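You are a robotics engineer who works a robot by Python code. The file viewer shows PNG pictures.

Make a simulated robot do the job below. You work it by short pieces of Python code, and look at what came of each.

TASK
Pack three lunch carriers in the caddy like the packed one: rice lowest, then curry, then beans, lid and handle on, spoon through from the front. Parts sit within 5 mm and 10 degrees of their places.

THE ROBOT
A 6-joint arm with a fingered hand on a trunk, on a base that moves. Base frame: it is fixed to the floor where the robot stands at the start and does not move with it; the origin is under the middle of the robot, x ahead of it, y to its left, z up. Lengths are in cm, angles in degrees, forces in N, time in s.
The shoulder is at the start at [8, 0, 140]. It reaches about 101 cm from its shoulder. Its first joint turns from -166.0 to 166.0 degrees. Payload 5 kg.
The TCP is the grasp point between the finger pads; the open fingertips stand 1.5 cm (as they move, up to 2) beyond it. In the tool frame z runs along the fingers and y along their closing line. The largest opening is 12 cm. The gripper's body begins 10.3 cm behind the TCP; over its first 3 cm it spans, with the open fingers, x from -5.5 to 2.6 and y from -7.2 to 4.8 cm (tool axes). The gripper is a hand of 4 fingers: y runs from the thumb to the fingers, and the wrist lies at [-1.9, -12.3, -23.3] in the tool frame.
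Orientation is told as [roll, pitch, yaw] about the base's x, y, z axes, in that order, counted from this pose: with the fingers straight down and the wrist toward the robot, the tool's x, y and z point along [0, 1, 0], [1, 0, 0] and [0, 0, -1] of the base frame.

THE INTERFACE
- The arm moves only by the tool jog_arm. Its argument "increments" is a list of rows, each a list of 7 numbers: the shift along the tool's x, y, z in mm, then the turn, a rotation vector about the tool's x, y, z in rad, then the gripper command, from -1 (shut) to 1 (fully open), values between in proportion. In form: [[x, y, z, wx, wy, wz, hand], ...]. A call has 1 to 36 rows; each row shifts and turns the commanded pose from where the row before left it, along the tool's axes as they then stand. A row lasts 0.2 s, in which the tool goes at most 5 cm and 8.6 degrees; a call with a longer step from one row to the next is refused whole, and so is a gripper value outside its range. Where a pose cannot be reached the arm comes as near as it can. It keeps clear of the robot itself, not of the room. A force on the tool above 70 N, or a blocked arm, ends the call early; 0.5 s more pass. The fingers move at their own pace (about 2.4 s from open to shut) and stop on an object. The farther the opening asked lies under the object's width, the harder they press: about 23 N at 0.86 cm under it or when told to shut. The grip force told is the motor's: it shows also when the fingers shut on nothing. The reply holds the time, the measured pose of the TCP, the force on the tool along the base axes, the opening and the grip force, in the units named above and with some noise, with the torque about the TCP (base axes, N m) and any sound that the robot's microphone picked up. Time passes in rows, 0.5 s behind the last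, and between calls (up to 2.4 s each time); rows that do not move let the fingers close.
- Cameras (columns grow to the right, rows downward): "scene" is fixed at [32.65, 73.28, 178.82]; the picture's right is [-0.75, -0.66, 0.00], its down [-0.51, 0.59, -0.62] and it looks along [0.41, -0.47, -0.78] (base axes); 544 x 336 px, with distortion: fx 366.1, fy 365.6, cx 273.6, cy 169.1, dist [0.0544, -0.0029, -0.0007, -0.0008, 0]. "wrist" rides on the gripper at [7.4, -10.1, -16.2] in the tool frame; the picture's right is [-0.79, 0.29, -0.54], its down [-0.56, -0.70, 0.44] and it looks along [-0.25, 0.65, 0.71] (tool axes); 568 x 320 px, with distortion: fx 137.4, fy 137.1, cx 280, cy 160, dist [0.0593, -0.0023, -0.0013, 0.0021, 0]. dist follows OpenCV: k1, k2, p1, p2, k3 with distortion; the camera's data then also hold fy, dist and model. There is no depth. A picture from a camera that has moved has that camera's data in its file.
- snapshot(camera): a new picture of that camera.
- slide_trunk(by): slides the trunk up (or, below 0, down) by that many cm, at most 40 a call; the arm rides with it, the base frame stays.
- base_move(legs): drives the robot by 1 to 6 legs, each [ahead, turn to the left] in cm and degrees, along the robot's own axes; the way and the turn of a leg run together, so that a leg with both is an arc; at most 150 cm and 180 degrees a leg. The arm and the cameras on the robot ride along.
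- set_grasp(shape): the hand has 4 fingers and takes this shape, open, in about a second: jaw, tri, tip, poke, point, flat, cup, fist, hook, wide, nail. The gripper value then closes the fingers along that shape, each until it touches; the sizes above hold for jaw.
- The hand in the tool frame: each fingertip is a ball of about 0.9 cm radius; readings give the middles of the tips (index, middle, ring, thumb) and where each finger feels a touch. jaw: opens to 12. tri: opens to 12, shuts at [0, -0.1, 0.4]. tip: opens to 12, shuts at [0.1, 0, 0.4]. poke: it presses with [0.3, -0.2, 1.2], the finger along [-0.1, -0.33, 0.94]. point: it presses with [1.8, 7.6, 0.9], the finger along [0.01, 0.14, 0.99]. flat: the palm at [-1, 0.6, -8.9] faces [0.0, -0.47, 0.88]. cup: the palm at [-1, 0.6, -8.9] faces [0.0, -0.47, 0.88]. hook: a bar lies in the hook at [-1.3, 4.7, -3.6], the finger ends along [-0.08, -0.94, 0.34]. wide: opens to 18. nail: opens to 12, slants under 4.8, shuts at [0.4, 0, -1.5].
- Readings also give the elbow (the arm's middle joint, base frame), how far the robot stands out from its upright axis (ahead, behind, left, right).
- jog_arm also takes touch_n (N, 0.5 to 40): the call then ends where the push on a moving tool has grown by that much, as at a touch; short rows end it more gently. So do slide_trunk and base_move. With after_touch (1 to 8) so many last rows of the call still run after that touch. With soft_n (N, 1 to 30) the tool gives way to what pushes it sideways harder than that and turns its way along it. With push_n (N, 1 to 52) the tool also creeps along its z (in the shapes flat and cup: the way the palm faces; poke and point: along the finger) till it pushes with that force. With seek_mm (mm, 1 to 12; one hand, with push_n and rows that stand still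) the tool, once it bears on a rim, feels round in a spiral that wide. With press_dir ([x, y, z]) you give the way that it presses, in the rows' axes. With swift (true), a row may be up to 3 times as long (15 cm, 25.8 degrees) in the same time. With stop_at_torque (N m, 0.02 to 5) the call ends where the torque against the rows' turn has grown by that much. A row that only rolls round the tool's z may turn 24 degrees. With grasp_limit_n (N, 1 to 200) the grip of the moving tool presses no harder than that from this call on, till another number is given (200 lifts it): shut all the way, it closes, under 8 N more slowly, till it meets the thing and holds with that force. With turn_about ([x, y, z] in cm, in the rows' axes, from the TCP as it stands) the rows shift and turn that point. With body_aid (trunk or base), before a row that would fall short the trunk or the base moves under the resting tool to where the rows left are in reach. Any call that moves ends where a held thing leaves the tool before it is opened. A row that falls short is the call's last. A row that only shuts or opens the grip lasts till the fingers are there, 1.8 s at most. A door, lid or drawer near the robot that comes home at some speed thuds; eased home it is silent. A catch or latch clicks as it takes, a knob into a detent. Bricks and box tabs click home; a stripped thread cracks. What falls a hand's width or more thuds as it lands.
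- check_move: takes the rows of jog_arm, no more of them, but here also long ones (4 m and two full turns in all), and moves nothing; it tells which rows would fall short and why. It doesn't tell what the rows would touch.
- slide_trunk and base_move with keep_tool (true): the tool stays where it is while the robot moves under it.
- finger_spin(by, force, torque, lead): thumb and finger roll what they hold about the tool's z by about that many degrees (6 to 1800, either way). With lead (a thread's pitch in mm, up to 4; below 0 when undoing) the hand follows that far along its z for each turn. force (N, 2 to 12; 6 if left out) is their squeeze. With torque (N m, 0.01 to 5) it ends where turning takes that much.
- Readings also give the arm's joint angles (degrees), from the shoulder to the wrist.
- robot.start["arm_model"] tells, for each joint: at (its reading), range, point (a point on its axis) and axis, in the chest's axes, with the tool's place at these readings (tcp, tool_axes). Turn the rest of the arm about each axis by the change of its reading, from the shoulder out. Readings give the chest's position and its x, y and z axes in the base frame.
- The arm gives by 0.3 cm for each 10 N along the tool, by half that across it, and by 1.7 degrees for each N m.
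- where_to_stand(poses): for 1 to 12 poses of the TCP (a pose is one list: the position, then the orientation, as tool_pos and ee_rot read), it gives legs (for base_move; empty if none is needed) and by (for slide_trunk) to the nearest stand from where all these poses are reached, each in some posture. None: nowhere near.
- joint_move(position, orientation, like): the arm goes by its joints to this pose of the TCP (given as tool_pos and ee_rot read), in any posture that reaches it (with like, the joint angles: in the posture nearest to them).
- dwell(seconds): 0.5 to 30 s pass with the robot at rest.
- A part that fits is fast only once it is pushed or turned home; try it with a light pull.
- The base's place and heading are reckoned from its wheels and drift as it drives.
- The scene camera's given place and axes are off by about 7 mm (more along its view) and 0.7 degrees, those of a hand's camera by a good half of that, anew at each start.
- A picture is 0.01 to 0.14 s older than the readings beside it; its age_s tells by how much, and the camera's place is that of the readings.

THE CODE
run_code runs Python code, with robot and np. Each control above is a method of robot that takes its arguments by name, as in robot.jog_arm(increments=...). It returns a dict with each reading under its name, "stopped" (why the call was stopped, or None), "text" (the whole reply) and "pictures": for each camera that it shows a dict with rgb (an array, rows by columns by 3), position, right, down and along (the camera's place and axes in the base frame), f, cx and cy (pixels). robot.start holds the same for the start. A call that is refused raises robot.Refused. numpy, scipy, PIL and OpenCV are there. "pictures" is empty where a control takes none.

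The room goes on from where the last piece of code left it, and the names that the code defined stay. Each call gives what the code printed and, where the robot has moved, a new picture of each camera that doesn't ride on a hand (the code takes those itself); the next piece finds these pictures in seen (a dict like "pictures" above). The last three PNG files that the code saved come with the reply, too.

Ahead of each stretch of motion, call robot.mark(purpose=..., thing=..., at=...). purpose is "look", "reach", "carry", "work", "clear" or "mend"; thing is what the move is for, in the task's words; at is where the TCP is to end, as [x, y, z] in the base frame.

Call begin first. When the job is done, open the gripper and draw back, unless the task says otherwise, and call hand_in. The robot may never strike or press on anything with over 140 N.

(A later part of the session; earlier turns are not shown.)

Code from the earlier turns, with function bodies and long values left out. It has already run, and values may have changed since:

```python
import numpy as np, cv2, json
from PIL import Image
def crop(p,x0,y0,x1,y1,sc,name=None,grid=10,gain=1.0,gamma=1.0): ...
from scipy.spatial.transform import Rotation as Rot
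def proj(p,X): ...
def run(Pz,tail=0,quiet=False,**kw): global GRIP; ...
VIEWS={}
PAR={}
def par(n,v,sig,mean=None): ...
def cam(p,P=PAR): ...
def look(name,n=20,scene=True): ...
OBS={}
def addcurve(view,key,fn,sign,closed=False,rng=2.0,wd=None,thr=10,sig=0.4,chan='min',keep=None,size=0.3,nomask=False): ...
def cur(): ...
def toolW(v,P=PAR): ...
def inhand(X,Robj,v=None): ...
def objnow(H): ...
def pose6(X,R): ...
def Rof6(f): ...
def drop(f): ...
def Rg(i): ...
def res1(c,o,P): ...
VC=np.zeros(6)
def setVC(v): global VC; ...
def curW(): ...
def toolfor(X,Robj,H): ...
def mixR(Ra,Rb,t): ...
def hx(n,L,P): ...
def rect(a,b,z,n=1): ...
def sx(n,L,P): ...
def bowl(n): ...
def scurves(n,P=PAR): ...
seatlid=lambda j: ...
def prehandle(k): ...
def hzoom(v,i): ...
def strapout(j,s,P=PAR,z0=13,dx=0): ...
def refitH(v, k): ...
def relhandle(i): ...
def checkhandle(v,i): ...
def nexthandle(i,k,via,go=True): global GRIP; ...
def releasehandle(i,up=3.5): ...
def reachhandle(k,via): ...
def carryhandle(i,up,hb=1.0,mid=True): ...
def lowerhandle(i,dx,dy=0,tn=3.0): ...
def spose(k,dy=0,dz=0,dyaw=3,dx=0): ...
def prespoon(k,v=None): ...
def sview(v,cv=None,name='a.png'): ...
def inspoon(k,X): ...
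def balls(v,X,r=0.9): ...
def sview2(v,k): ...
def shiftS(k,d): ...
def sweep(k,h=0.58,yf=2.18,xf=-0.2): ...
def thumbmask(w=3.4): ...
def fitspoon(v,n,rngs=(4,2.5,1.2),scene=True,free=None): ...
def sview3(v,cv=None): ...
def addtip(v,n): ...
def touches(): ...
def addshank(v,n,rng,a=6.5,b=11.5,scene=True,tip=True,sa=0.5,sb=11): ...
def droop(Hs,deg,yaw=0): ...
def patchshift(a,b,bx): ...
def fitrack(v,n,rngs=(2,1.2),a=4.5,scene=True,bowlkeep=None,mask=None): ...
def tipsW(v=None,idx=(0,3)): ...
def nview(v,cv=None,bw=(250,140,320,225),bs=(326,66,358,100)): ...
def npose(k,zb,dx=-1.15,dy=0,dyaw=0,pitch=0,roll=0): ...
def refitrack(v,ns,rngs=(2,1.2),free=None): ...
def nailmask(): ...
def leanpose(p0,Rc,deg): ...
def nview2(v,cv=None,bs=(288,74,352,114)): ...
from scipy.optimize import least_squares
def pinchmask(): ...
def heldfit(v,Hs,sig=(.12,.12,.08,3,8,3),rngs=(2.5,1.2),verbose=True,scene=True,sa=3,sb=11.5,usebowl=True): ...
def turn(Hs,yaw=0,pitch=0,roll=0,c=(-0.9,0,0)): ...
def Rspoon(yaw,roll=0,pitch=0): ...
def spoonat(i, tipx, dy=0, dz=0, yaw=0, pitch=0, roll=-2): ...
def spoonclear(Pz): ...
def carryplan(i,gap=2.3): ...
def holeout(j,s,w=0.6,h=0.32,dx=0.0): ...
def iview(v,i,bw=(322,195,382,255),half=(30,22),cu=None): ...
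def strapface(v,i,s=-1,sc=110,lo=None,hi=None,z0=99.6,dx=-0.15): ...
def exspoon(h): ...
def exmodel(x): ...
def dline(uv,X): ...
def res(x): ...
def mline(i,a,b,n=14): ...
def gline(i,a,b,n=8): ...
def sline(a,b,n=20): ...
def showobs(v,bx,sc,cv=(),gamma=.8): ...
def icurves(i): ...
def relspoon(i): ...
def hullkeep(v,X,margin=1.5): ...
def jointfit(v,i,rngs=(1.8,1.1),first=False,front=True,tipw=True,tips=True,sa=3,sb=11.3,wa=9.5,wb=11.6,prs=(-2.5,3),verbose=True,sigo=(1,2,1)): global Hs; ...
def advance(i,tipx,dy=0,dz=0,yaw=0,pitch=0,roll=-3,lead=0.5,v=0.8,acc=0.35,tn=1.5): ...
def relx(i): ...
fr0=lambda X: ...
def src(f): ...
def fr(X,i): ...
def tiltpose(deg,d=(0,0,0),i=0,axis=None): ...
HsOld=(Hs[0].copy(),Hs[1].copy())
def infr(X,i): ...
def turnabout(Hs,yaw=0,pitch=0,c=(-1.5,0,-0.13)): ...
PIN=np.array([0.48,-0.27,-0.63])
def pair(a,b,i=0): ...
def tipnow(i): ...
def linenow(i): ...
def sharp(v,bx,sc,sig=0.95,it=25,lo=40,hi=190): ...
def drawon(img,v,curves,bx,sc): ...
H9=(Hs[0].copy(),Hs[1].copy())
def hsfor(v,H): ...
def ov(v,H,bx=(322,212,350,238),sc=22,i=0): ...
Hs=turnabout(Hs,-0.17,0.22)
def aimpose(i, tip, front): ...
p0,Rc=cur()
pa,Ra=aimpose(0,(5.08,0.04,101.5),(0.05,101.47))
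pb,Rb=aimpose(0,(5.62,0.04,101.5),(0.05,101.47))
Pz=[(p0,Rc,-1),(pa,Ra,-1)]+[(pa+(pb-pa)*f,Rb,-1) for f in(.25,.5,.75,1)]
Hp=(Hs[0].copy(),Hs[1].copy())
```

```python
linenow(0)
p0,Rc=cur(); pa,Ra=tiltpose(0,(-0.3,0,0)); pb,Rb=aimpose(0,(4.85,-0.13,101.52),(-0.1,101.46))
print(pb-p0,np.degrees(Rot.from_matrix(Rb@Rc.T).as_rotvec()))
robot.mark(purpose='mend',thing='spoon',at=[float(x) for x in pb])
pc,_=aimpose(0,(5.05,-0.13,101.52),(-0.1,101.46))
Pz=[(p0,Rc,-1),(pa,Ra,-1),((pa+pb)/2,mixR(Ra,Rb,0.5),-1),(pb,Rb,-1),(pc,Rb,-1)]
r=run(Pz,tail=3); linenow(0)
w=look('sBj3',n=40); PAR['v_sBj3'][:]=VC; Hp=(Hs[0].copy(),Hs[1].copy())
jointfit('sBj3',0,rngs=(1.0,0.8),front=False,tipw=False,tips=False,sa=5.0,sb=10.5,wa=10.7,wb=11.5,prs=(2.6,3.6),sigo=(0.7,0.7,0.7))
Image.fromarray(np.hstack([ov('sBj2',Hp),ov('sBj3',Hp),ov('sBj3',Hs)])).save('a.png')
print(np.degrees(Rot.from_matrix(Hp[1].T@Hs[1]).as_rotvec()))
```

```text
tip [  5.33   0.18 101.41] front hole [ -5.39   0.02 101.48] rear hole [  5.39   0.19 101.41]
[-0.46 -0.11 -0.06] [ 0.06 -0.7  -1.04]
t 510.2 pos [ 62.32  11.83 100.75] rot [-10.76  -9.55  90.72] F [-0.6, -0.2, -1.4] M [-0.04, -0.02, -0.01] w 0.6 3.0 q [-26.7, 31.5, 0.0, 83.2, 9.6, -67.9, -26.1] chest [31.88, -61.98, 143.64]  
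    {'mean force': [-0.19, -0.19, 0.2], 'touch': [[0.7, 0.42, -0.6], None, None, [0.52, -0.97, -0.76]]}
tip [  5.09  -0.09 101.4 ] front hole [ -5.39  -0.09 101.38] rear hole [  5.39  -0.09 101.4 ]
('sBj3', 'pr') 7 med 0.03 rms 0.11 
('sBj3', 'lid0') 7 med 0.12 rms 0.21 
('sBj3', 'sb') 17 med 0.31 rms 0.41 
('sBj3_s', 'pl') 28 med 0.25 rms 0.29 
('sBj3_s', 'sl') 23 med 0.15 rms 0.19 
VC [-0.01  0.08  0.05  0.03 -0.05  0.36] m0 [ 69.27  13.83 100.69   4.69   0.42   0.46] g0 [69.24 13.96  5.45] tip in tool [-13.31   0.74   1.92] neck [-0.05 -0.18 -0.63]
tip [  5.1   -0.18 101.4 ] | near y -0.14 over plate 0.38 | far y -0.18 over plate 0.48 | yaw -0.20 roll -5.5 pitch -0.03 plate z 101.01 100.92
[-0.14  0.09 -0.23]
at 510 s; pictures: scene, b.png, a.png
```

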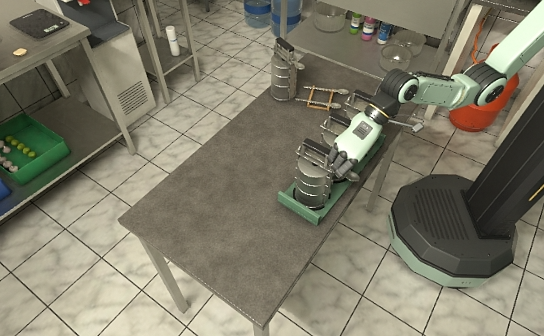

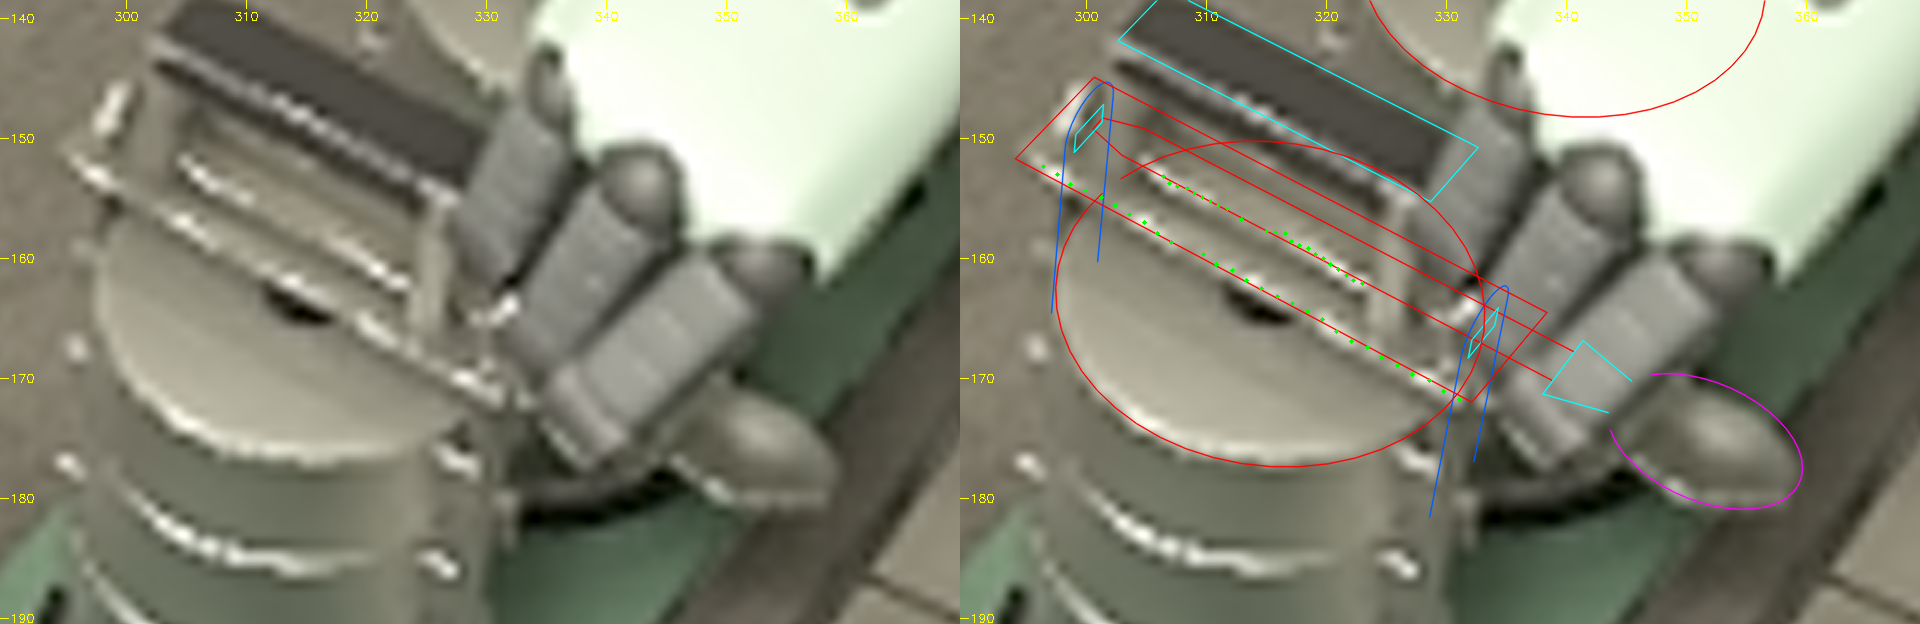

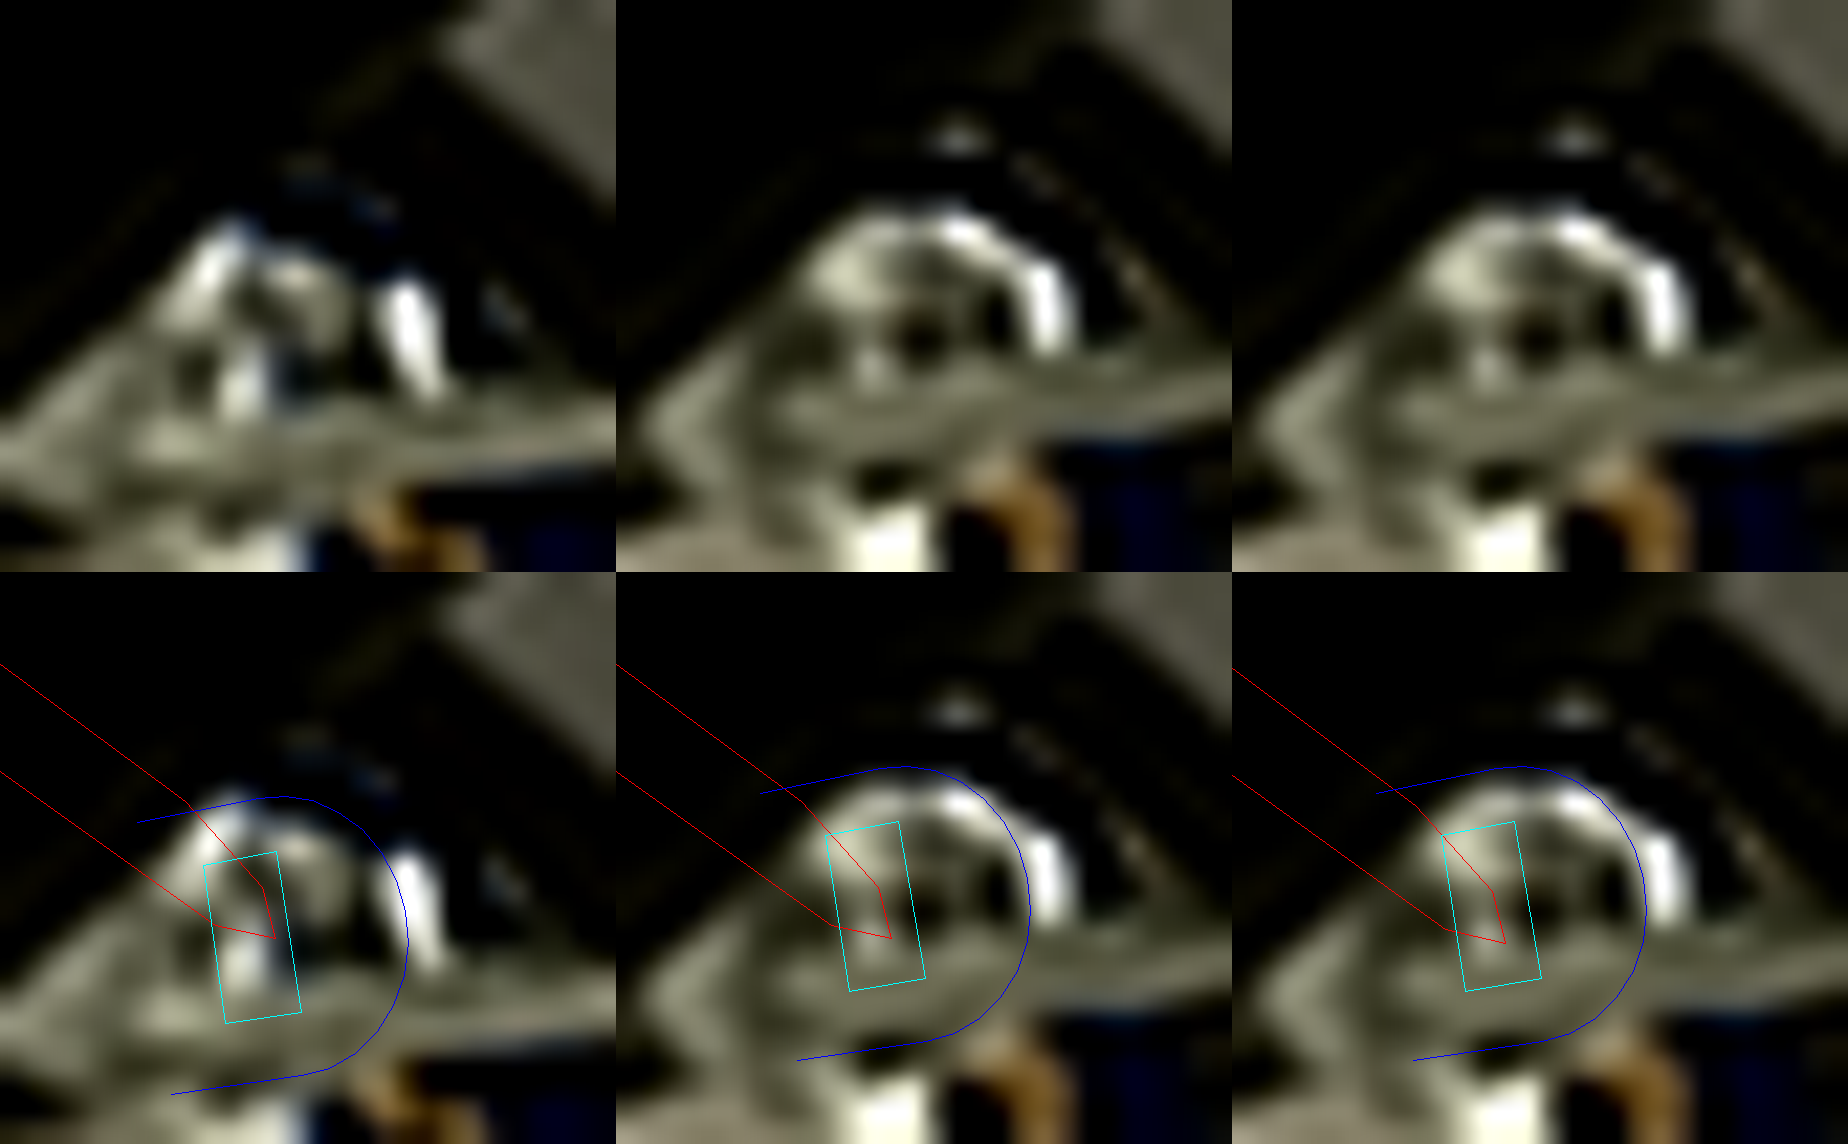

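```python
names=['sBi3','sBi5','sBi6','sBi7','sBi9','sBj1','sBj2','sBj3']
for q in names: print(q,'bowl end',patchshift('sBj2',q,(249,161,262,176)),'bowl',patchshift('sBj2',q,(249,161,274,188)),'index',patchshift('sBj2',q,(279,162,294,181)),'thumb',patchshift('sBj2',q,(270,186,286,200)), VIEWS[q]['st']['gripper_force'])
bx=(246,158,300,204)
ims=[sharp(q,bx,9,lo=30,hi=255) for q in names]
Image.fromarray(np.vstack([np.hstack(ims[:4]),np.hstack(ims[4:])])).save('a.png')
bx=(322,214,346,238)
ims=[sharp(q,bx,20,it=12) for q in names]
Image.fromarray(np.vstack([np.hstack(ims[:4]),np.hstack(ims[4:])])).save('b.png')
```

```text
sBi3 bowl end [-0.18  0.9 ] bowl [-0.47  0.75] index [-0.09 -0.29] thumb [-0.07  0.78] 5.0
sBi5 bowl end [-0.14  0.83] bowl [-0.02  0.26] index [-0.    0.02] thumb [0.01 0.1 ] 3.0
sBi6 bowl end [-0.05  0.75] bowl [-0.03  0.33] index [0.01 0.  ] thumb [ 0.   -0.03] 3.2
sBi7 bowl end [-0.04  0.08] bowl [-0.18  0.42] index [0.01 0.01] thumb [-0.93  0.33] 3.3
sBi9 bowl end [0.07 0.02] bowl [-0.12  0.26] index [-0.01  0.02] thumb [-0.07  0.02] 2.8
sBj1 bowl end [-0.03  0.28] bowl [-0.    0.35] index [0.   0.01] thumb [0.01 0.22] 3.0
sBj2 bowl end [ 0.01 -0.01] bowl [0. 0.] index [-0.  0.] thumb [0.01 0.01] 2.4
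sBj3 bowl end [-0.09  0.82] bowl [-0.22  0.17] index [0.01 0.03] thumb [0.02 0.03] 3.0
at 510 s; pictures: a.png, b.png
```

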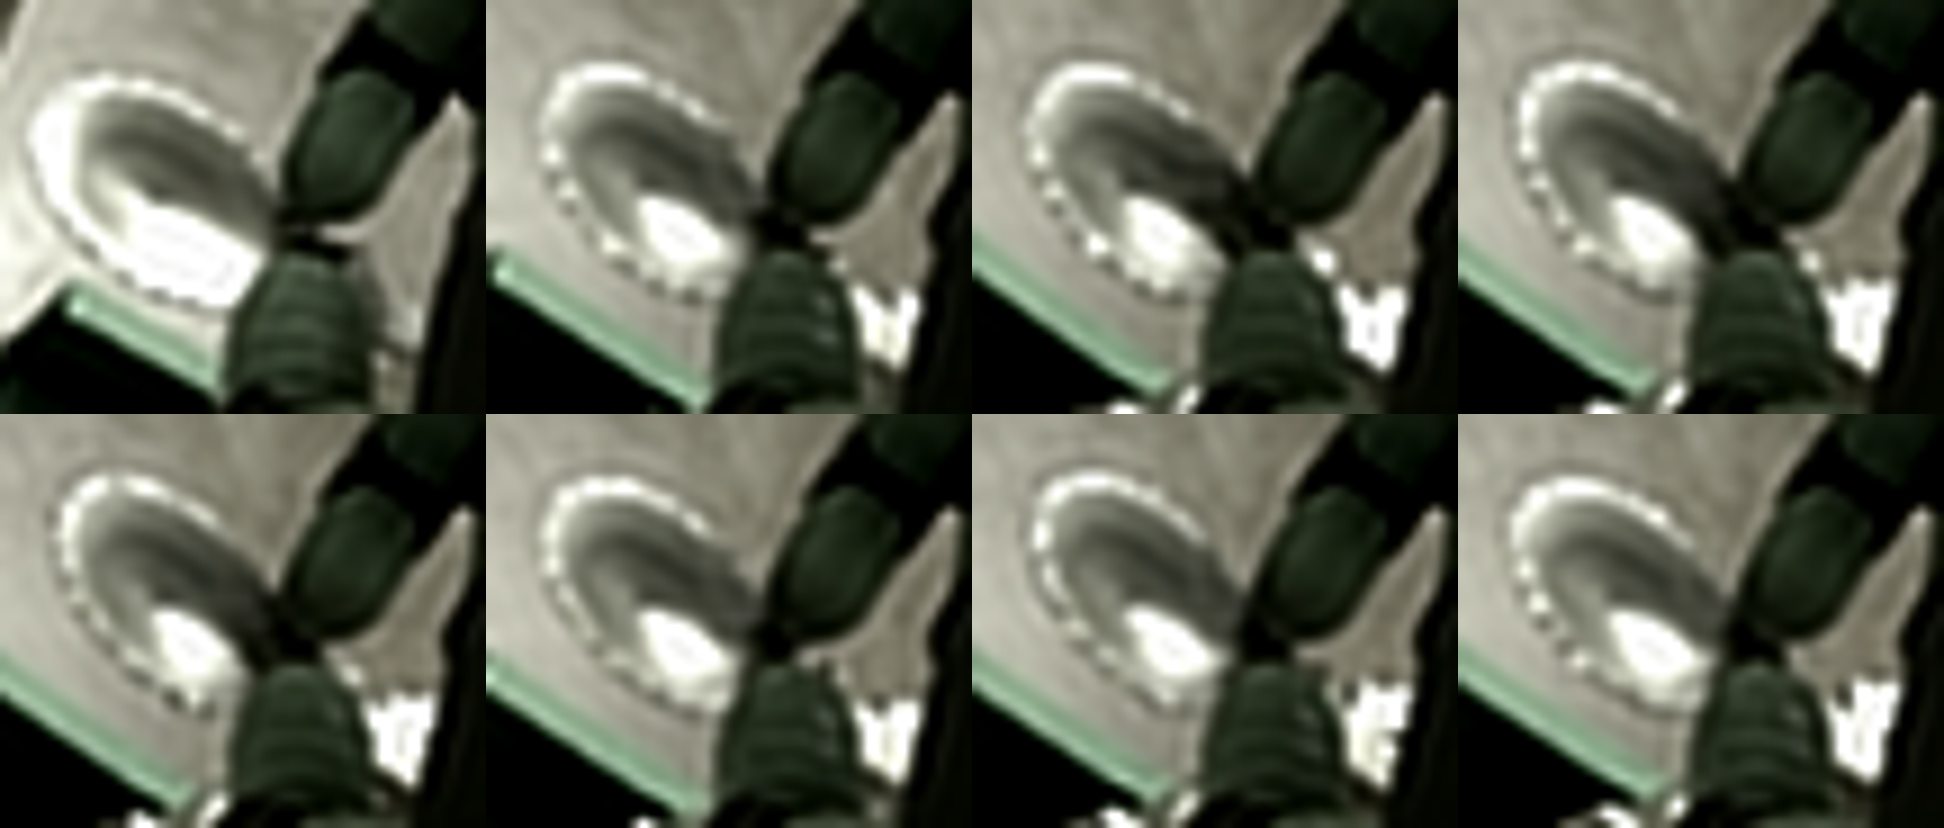

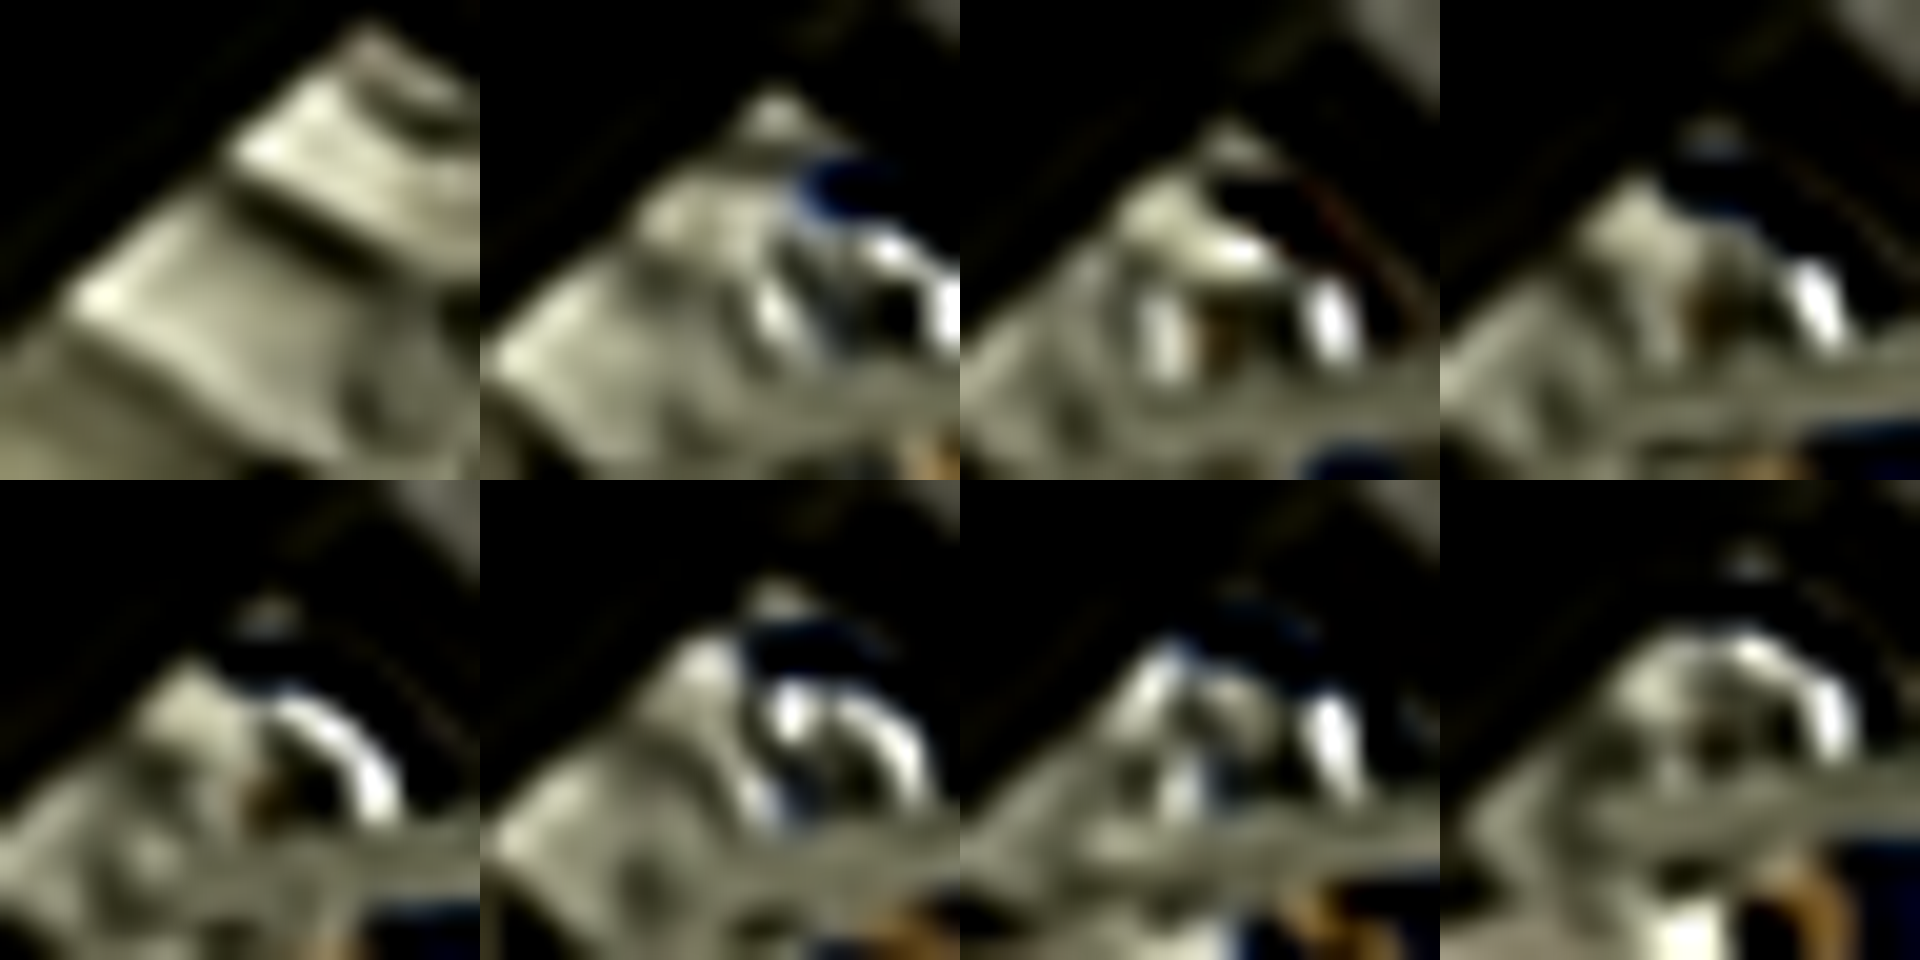

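```python
EP={'sBi3':[(334.5,222.5),(339.0,224.9)],'sBi5':[(330.75,226.0)],'sBi6':[(330.75,225.9),(333.5,227.4)],'sBi7':[(330.0,226.25),(331.5,227.25)],'sBi9':[(329.75,226.5),(331.5,227.25)],'sBj1':[(331.0,225.75),(333,226.9)],'sBj2':[(330.0,226.6)],'sBj3':[(331.25,225.5),(333,226.1)]}
def edgedist(v,pts):
    d=PAR['sd']; U=proj(cam(v),sx('hs',[[8,-d[1],0],[d[0]-d[2],-d[1],0],[d[0],-d[3],0]],PAR)); out=[]
    for p in np.atleast_2d(pts):
        a,b=(U[0],U[1]) if np.dot(p-U[1],U[1]-U[0])<0 else (U[1],U[2]); t=(b-a)/np.linalg.norm(b-a); out.append(t[0]*(p-a)[1]-t[1]*(p-a)[0])
    return np.array(out)
def fit2(v,i,H0,pts,neck=None,rngs=(1.2,0.8),sa=5.0,sb=10.5,quiet=False):
    vs=v+'_s'; m='m%d'%i; VIEWS[v]['mask']=pinchmask(); V0=PAR['v_'+v].copy(); drop(lambda k:k[0] in(v,vs)); hsfor(v,H0)
    cp=np.array([-1.5,0,-0.13]); N0=H0[0]+H0[1]@cp if neck is None else neck; Hr=H0[1]; free=['v_'+v,'hs']
    for rng in rngs:
        noh=hullkeep(v,hx(m,np.vstack([rect(6.3,1.7,0),rect(4.2,1.7,5),rect(5.5,1.2,-3)]),PAR),1.5)
        addcurve(v,'pr',mline(i,[2.6,-1.68,.28],[3.6,-1.68,.28]),0,rng=rng,thr=10,sig=0.5)
        addcurve(v,'barr',mline(i,[1.5,-1.15,PAR['hd'][5]],[3.8,-1.15,PAR['hd'][5]],8),0,rng=rng,thr=8,sig=0.5)
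        addcurve(v,'bare',mline(i,[4.16,-.9,PAR['hd'][5]],[4.16,.9,PAR['hd'][5]],6),0,rng=rng,thr=5,sig=0.6)
        addcurve(v,'lid',seatlid(i),0,True,rng=rng,chan='r',thr=10,sig=0.8,keep=(lambda X,U:noh(X,U)&(X[:,1]<PAR['t%d'%i][1])))
        addcurve(v,'sb',bowl('hs'),0,rng=rng,thr=25,sig=1.2)
        addcurve(vs,'pl',mline(i,[-6,1.65,.25],[6,1.65,.25],30),1,rng=rng,thr=6,sig=0.5,size=0.2)
        addcurve(vs,'sl',sline([sa,.45,-.03],[sb,.45,-.03],26),1,rng=rng,thr=6,sig=0.5,size=0.2)
        keys=[k for k in OBS if k[0] in(v,vs)]; sz=np.cumsum([0]+[len(PAR[f]) for f in free])
        def res(x):
            for f,a,b in zip(free,sz[:-1],sz[1:]): PAR[f][:]=x[a:b]
            cams={v:cam(v),vs:cam(vs)}; Hn=inhand(PAR['hs'][:3],Rof6(PAR['hs']),v)
            r=[res1(cams[k[0]],OBS[k],PAR) for k in keys]+[(PAR['v_'+v]-V0)/[.1,.12,.1,.08,.08,.08],(Hn[0]+Hn[1]@cp-N0)/0.025,np.degrees(Rot.from_matrix(Hr.T@Hn[1]).as_rotvec())/[.7,2.5,2.5]]
            if pts is not None: r.append(edgedist(v,pts)/0.2)
            return np.concatenate(r)
        s_=least_squares(res,np.concatenate([PAR[f] for f in free]),loss='soft_l1'); res(s_.x)
    Hn=inhand(PAR['hs'][:3],Rof6(PAR['hs']),v); L=infr(sx('hs',[[12.64,0,-.13],cp],PAR),i); at=lambda x:L[0]+(L[1]-L[0])*(x-L[0,0])/(L[1,0]-L[0,0])
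    if not quiet: print(v,'pinch',L[1].round(2),'front',at(-5.39)[1:].round(2),'tip',L[0].round(2),'| in tool tip',(Hn[0]+Hn[1]@[12.64,0,-.13]).round(2),'neck',(Hn[0]+Hn[1]@cp).round(2),'VC',PAR['v_'+v][:3],'edge',edgedist(v,pts).round(2) if pts is not None else '',[k[1] for k in keys])
    drop(lambda k:k[0] in(v,vs)); return Hn
HF={}
HF['sBi3']=fit2('sBi3',0,HsOld,EP['sBi3'])
NK=Hs[0]+Hs[1]@[-1.5,0,-0.13]; print(NK)
for q in names[1:]: HF[q]=fit2(q,0,Hs,EP[q],NK)
Image.fromarray(np.hstack([ov(q,HF[q],bx=(324,216,346,238),sc=21) for q in('sBi9','sBj1','sBj2','sBj3')])).save('a.png')
```

```text
sBi3 pinch [ -8.96   0.14 101.49] front [  0.08 101.56] tip [  5.17  -0.08 101.77] | in tool tip [-13.69   0.45  -0.73] neck [ 0.43 -0.28 -0.74] VC [0.02 0.13 0.07] edge [ 0.1  -0.08] ['pr', 'barr', 'lid', 'sb', 'pl', 'sl']
[ 0.54 -0.21 -0.75]
sBi5 pinch [ -9.32   0.09 101.52] front [  0.15 101.49] tip [  4.82   0.28 101.41] | in tool tip [-13.38   0.66   1.58] neck [ 0.53 -0.21 -0.75] VC [-0.05  0.02  0.12] edge [-0.03] ['pr', 'lid', 'sb', 'pl', 'sl']
sBi6 pinch [ -9.23   0.04 101.28] front [  0.12 101.51] tip [  4.88   0.34 102.13] | in tool tip [-13.36   0.75   1.67] neck [ 0.54 -0.21 -0.75] VC [-0.1   0.18  0.16] edge [ 0.1  -0.14] ['pr', 'lid', 'sb', 'pl', 'sl']
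sBi7 pinch [ -8.93   0.03 101.36] front [  0.08 101.45] tip [  5.2    0.24 101.71] | in tool tip [-13.34   0.67   1.81] neck [ 0.53 -0.21 -0.75] VC [-0.14  0.18  0.04] edge [ 0.02 -0.04] ['pr', 'lid', 'sb', 'pl', 'sl']
sBi9 pinch [ -8.93   0.06 101.36] front [  0.09 101.46] tip [  5.21   0.19 101.79] | in tool tip [-13.36   0.59   1.75] neck [ 0.53 -0.21 -0.75] VC [-0.15 -0.03  0.09] edge [ 0.2  -0.21] ['pr', 'lid', 'sb', 'pl', 'sl']
sBj1 pinch [ -9.12   0.11 101.46] front [  0.15 101.49] tip [  5.02   0.29 101.58] | in tool tip [-13.37   0.79   1.63] neck [ 0.53 -0.21 -0.75] VC [-0.05  0.07  0.12] edge [ 0.08 -0.11] ['pr', 'lid', 'sb', 'pl', 'sl']
sBj2 pinch [ -8.82  -0.01 101.45] front [  0.03 101.44] tip [  5.31   0.16 101.4 ] | in tool tip [-13.3    0.72   1.99] neck [ 0.54 -0.22 -0.75] VC [-0.05  0.13 -0.02] edge [0.] ['pr', 'bare', 'lid', 'sb', 'pl', 'sl']
sBj3 pinch [ -9.05  -0.14 101.42] front [ -0.08 101.49] tip [  5.08   0.06 101.67] | in tool tip [-13.3    1.     1.85] neck [ 0.54 -0.21 -0.75] VC [-0.02  0.06  0.08] edge [ 0.07 -0.11] ['pr', 'lid', 'sb', 'pl', 'sl']
at 510 s; pictures: a.png
```

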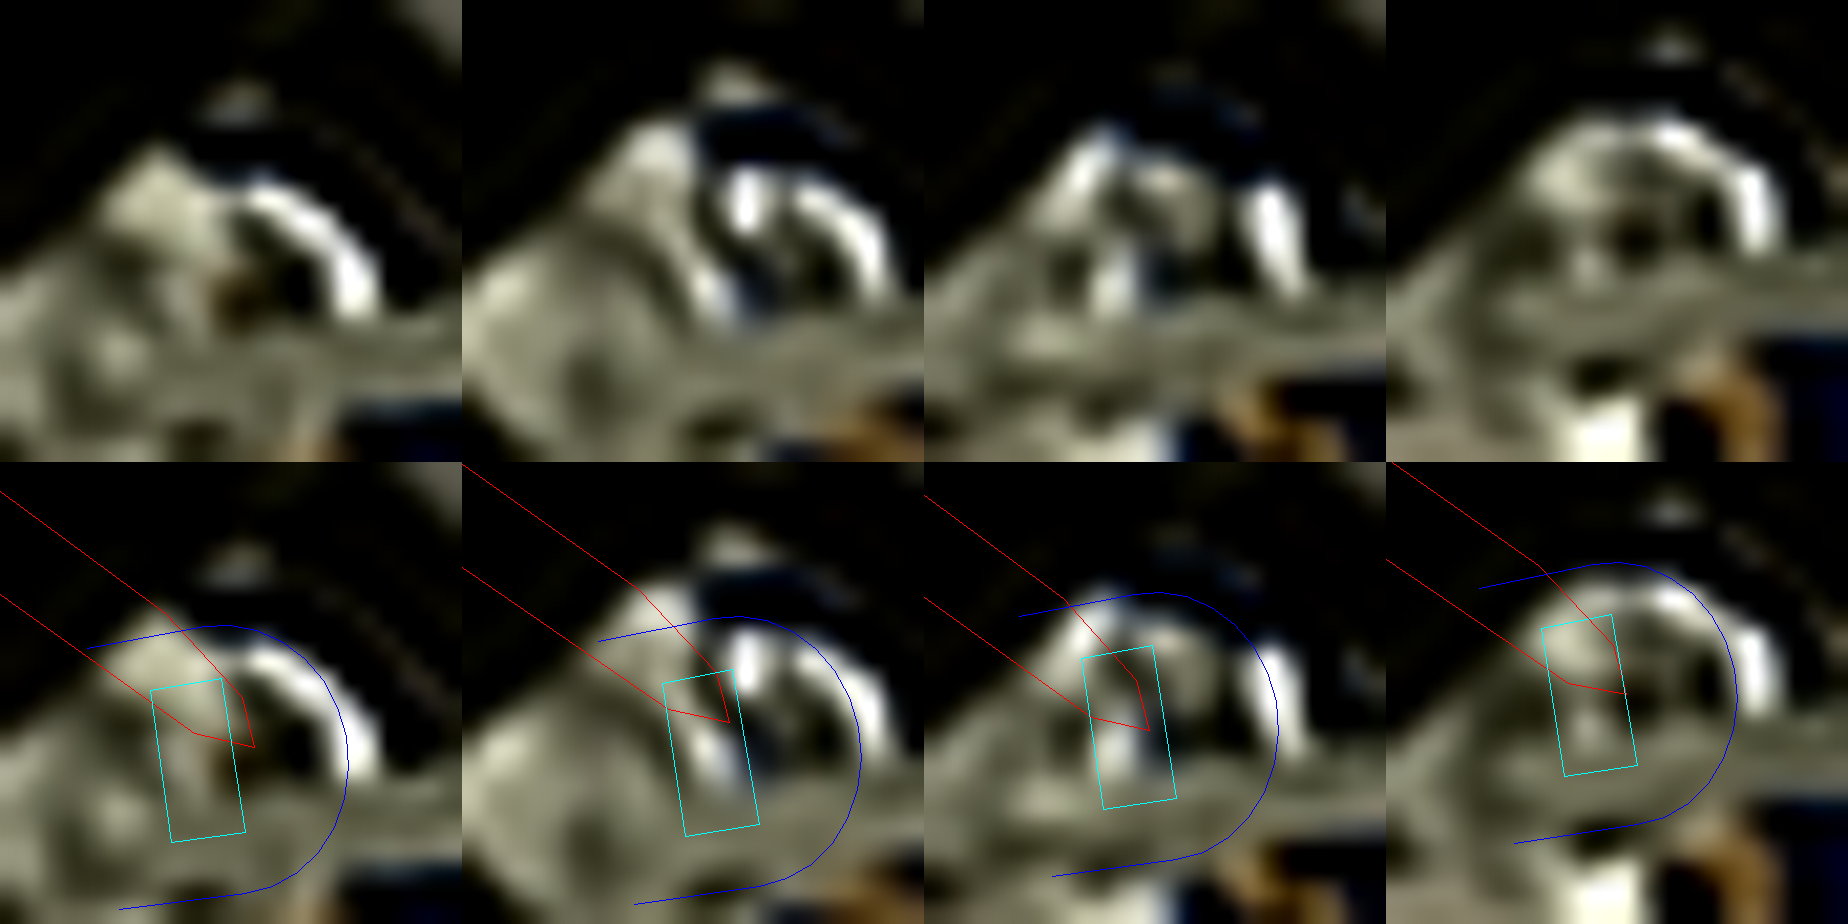

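```python
Hs=HF['sBj3']; setVC('sBj3'); linenow(0)
p0,Rc=cur(); pa,Ra=aimpose(0,(5.1,-0.1,101.66),(-0.07,101.49)); pb,Rb=aimpose(0,(5.72,-0.1,101.66),(-0.07,101.485))
print(pb-p0,np.degrees(Rot.from_matrix(Rb@Rc.T).as_rotvec()))
robot.mark(purpose='carry',thing='spoon',at=[float(x) for x in pb])
Pz=[(p0,Rc,-1),(pa,Ra,-1)]+[(pa+(pb-pa)*f,Rb,-1) for f in(.2,.45,.75,1)]
r=run(Pz,tail=3,touch_n=1.7); linenow(0)
w=look('sBj4',n=40); PAR['v_sBj4'][:]=VC
HF['sBj4']=fit2('sBj4',0,Hs,None,NK)
print(patchshift('sBj2','sBj4',(249,161,262,176)))
Image.fromarray(np.hstack([ov(q,HF[q],bx=(320,216,346,238),sc=21) for q in('sBj2','sBj3','sBj4')])).save('a.png')
u=np.round(proj(cam('sBj4_s'),np.r_[PAR['g0'][:2],102]+Rg(0)@[-3,0,0])[0]).astype(int); bx=(u[0]-36,u[1]-30,u[0]+40,u[1]+22)
Image.fromarray(np.vstack([crop(cam(q+'_s'),*bx,14,gamma=.7) for q in('sBj3','sBj4')])).save('b.png')
```

```text
tip [  5.08   0.06 101.67] front hole [ -5.39  -0.08 101.49] rear hole [  5.39   0.07 101.67]
[0.63 0.12 0.01] [ 0.01  0.09 -0.96]
t 511.9 pos [ 62.82  11.88 100.88] rot [-10.92  -9.54  89.73] F [-1.2, -0.7, 0.6] M [0.01, -0.07, 0.04] w 0.54 3.5 q [-26.7, 31.8, 0.0, 82.7, 8.7, -67.6, -25.2] chest [31.87, -61.97, 143.64] STOP stopped in row 6: the force on the tool changed by as much as was asked; the commanded pose now lies on the row's line, as far along as the tool got
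    {'touch': [[0.66, 0.34, -0.6], None, [-4.7, 1.83, -4.12], [0.53, -0.95, -0.76]], 'stopped in row 6': "the force on the tool changed by as much as was asked; the commanded pose now lies on the row's line, as far along as the tool got"}
tip [  5.58  -0.17 101.83] front hole [ -5.39  -0.13 101.61] rear hole [  5.39  -0.17 101.82]
sBj4 pinch [ -8.62  -0.12 101.41] front [ -0.13 101.34] tip [  5.52  -0.18 101.11] | in tool tip [-13.19   0.89   2.41] neck [ 0.55 -0.21 -0.75] VC [-0.07  0.06 -0.06] edge  ['barr', 'lid', 'sb', 'pl', 'sl']
[-0.14  0.55]
at 512 s; pictures: scene, a.png, b.png
```

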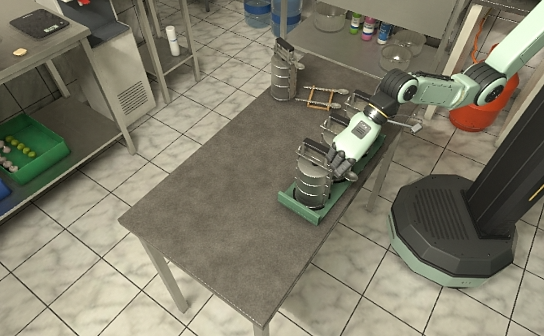

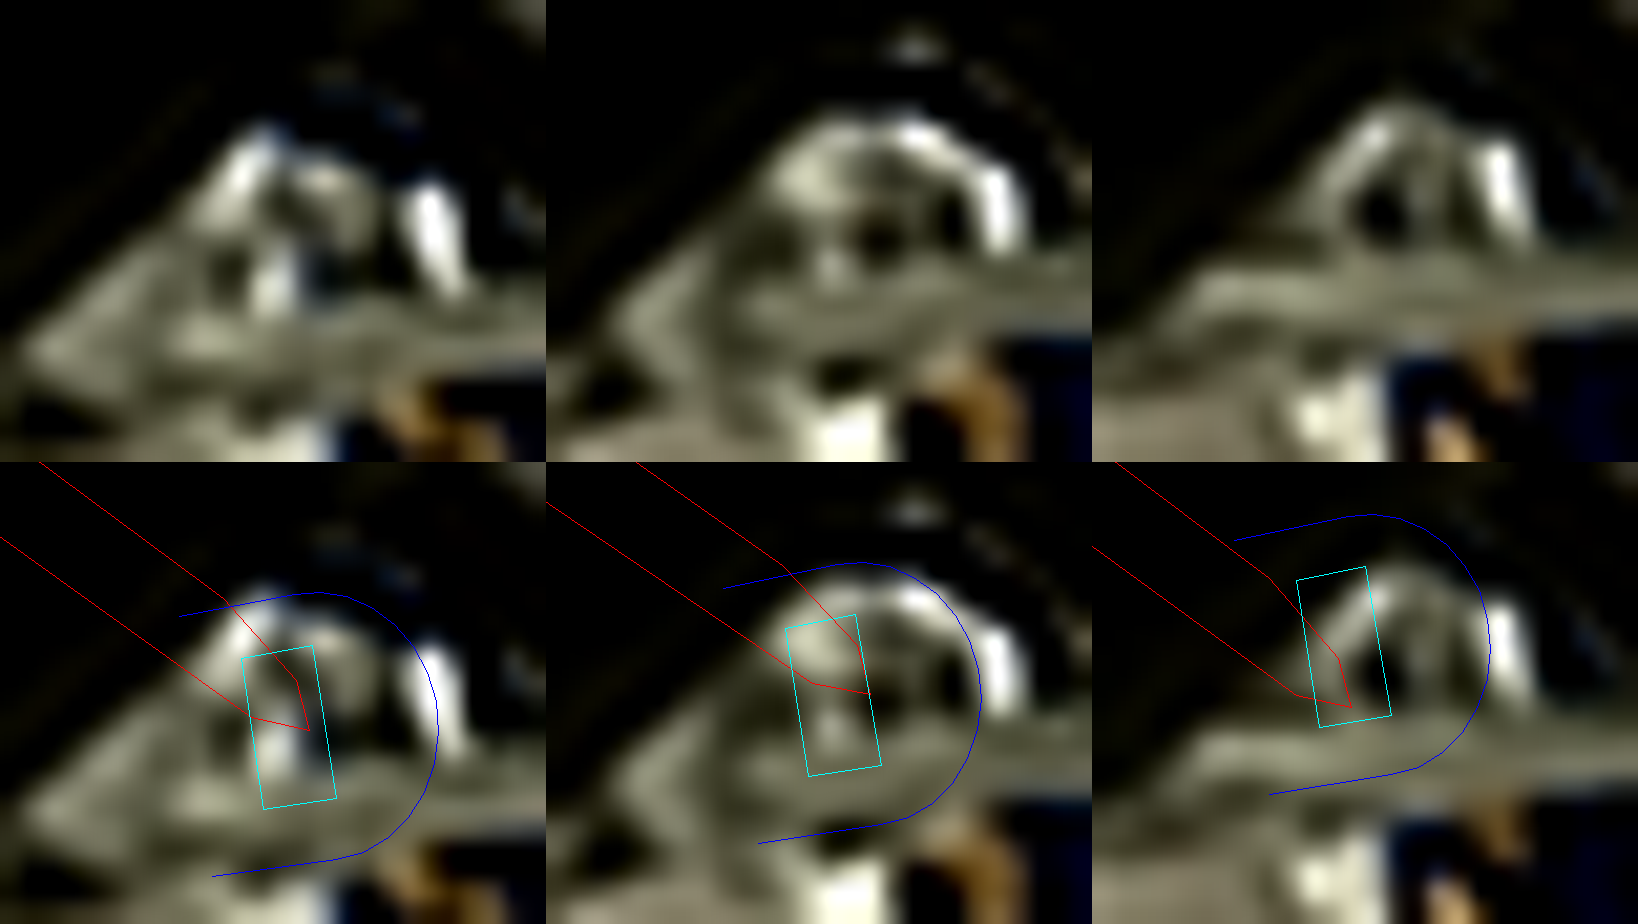

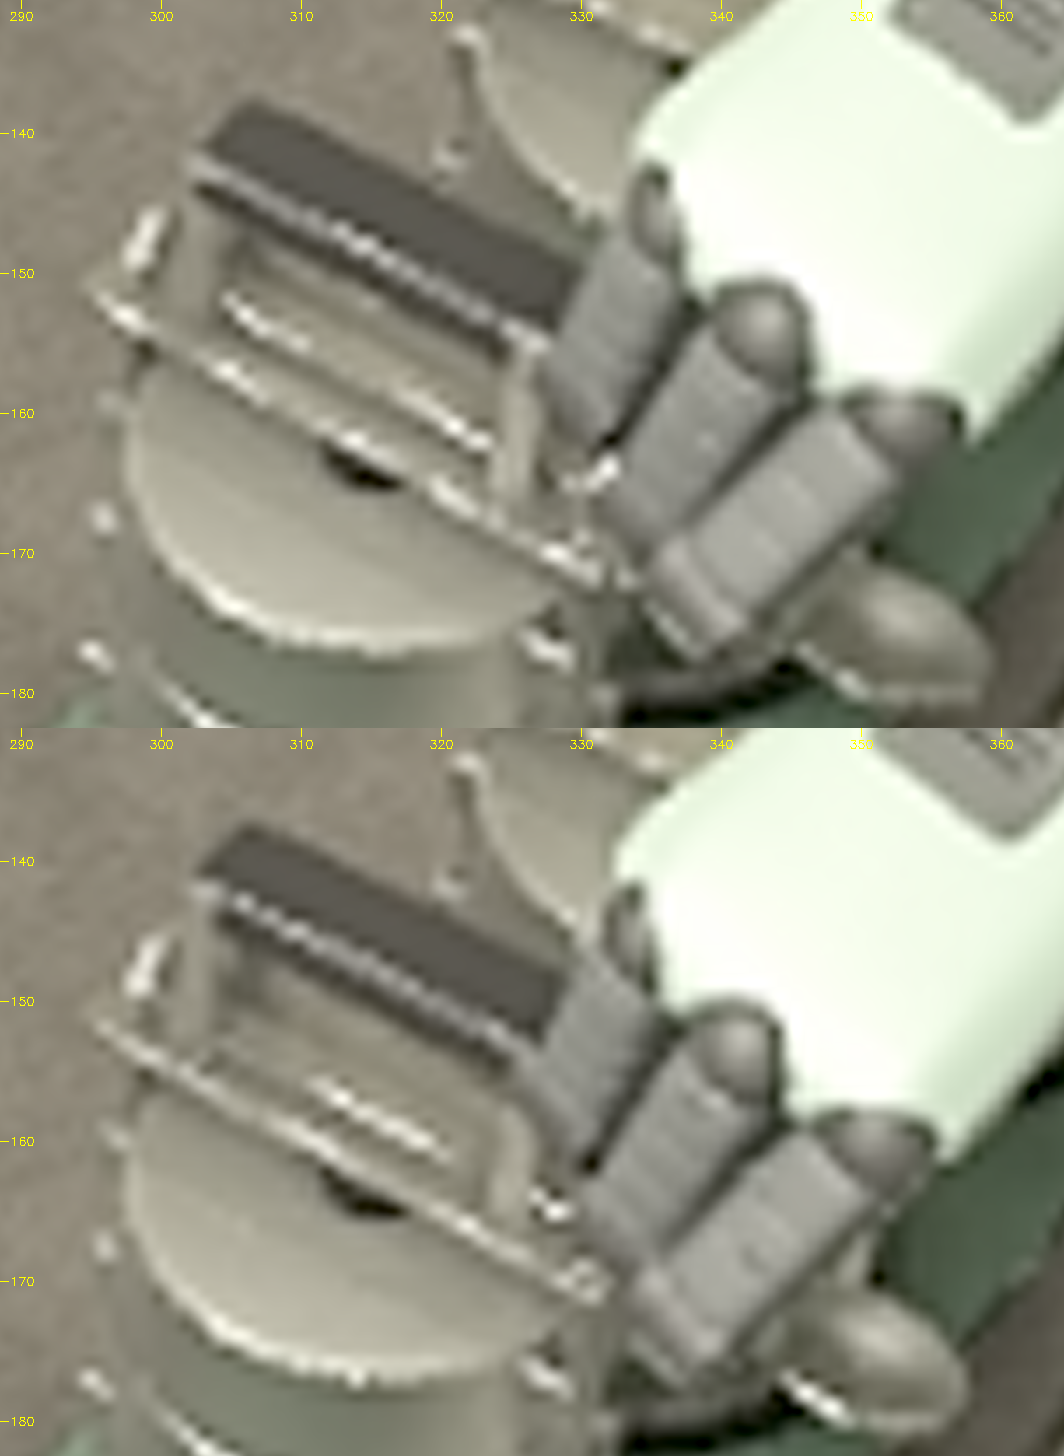

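```python
VC[:3]=[-0.05,0.06,0.03]; linenow(0)
seq=[(0,0),(1.5,0.0),(3,0.12),(5,0.3),(7,0.52),(8,0.66)]
Pz=[(*tiltpose(a,(b,0.04*a/8,0.03*a/8)),-1) for a,b in seq]
pe,_=tiltpose(12,(1.55,0,0)); robot.mark(purpose='carry',thing='spoon',at=[float(x) for x in pe])
r=run(Pz,tail=3,touch_n=2.0); print(r['fingertips']); t,R=curW(); print('pinch',infr(t+R@PIN,0))
w=look('sBj5',n=30); PAR['v_sBj5'][:]=VC
print(patchshift('sBj4','sBj5',(249,161,262,176)))
pair('sBj4','sBj5')
```

```text
tip [  5.54  -0.17 101.78] front hole [ -5.39  -0.13 101.56] rear hole [  5.39  -0.17 101.78]
t 513.6 pos [ 63.42  11.97 100.91] rot [-18.81  -9.44  90.57] F [-1.1, -0.7, 1.8] M [-0.03, 0.0, 0.0] w 0.37 3.3 q [-28.8, 30.6, 0.0, 84.1, 1.4, -65.1, -26.2] chest [31.88, -62.0, 143.64]  
    {'mean force': [-0.62, -0.11, 0.9], 'touch': [[0.8, 0.24, -0.68], None, None, [0.42, -0.87, -0.63]]}
[[0.61, 0.89, -1.46], [-1.09, -0.41, -6.39], [-3.28, -0.74, -7.22], [0.27, -1.52, -1.68]]
pinch [ -7.96  -0.12 101.33]
[-0.2  -0.14]
at 514 s; pictures: scene, a.png, b.png
```

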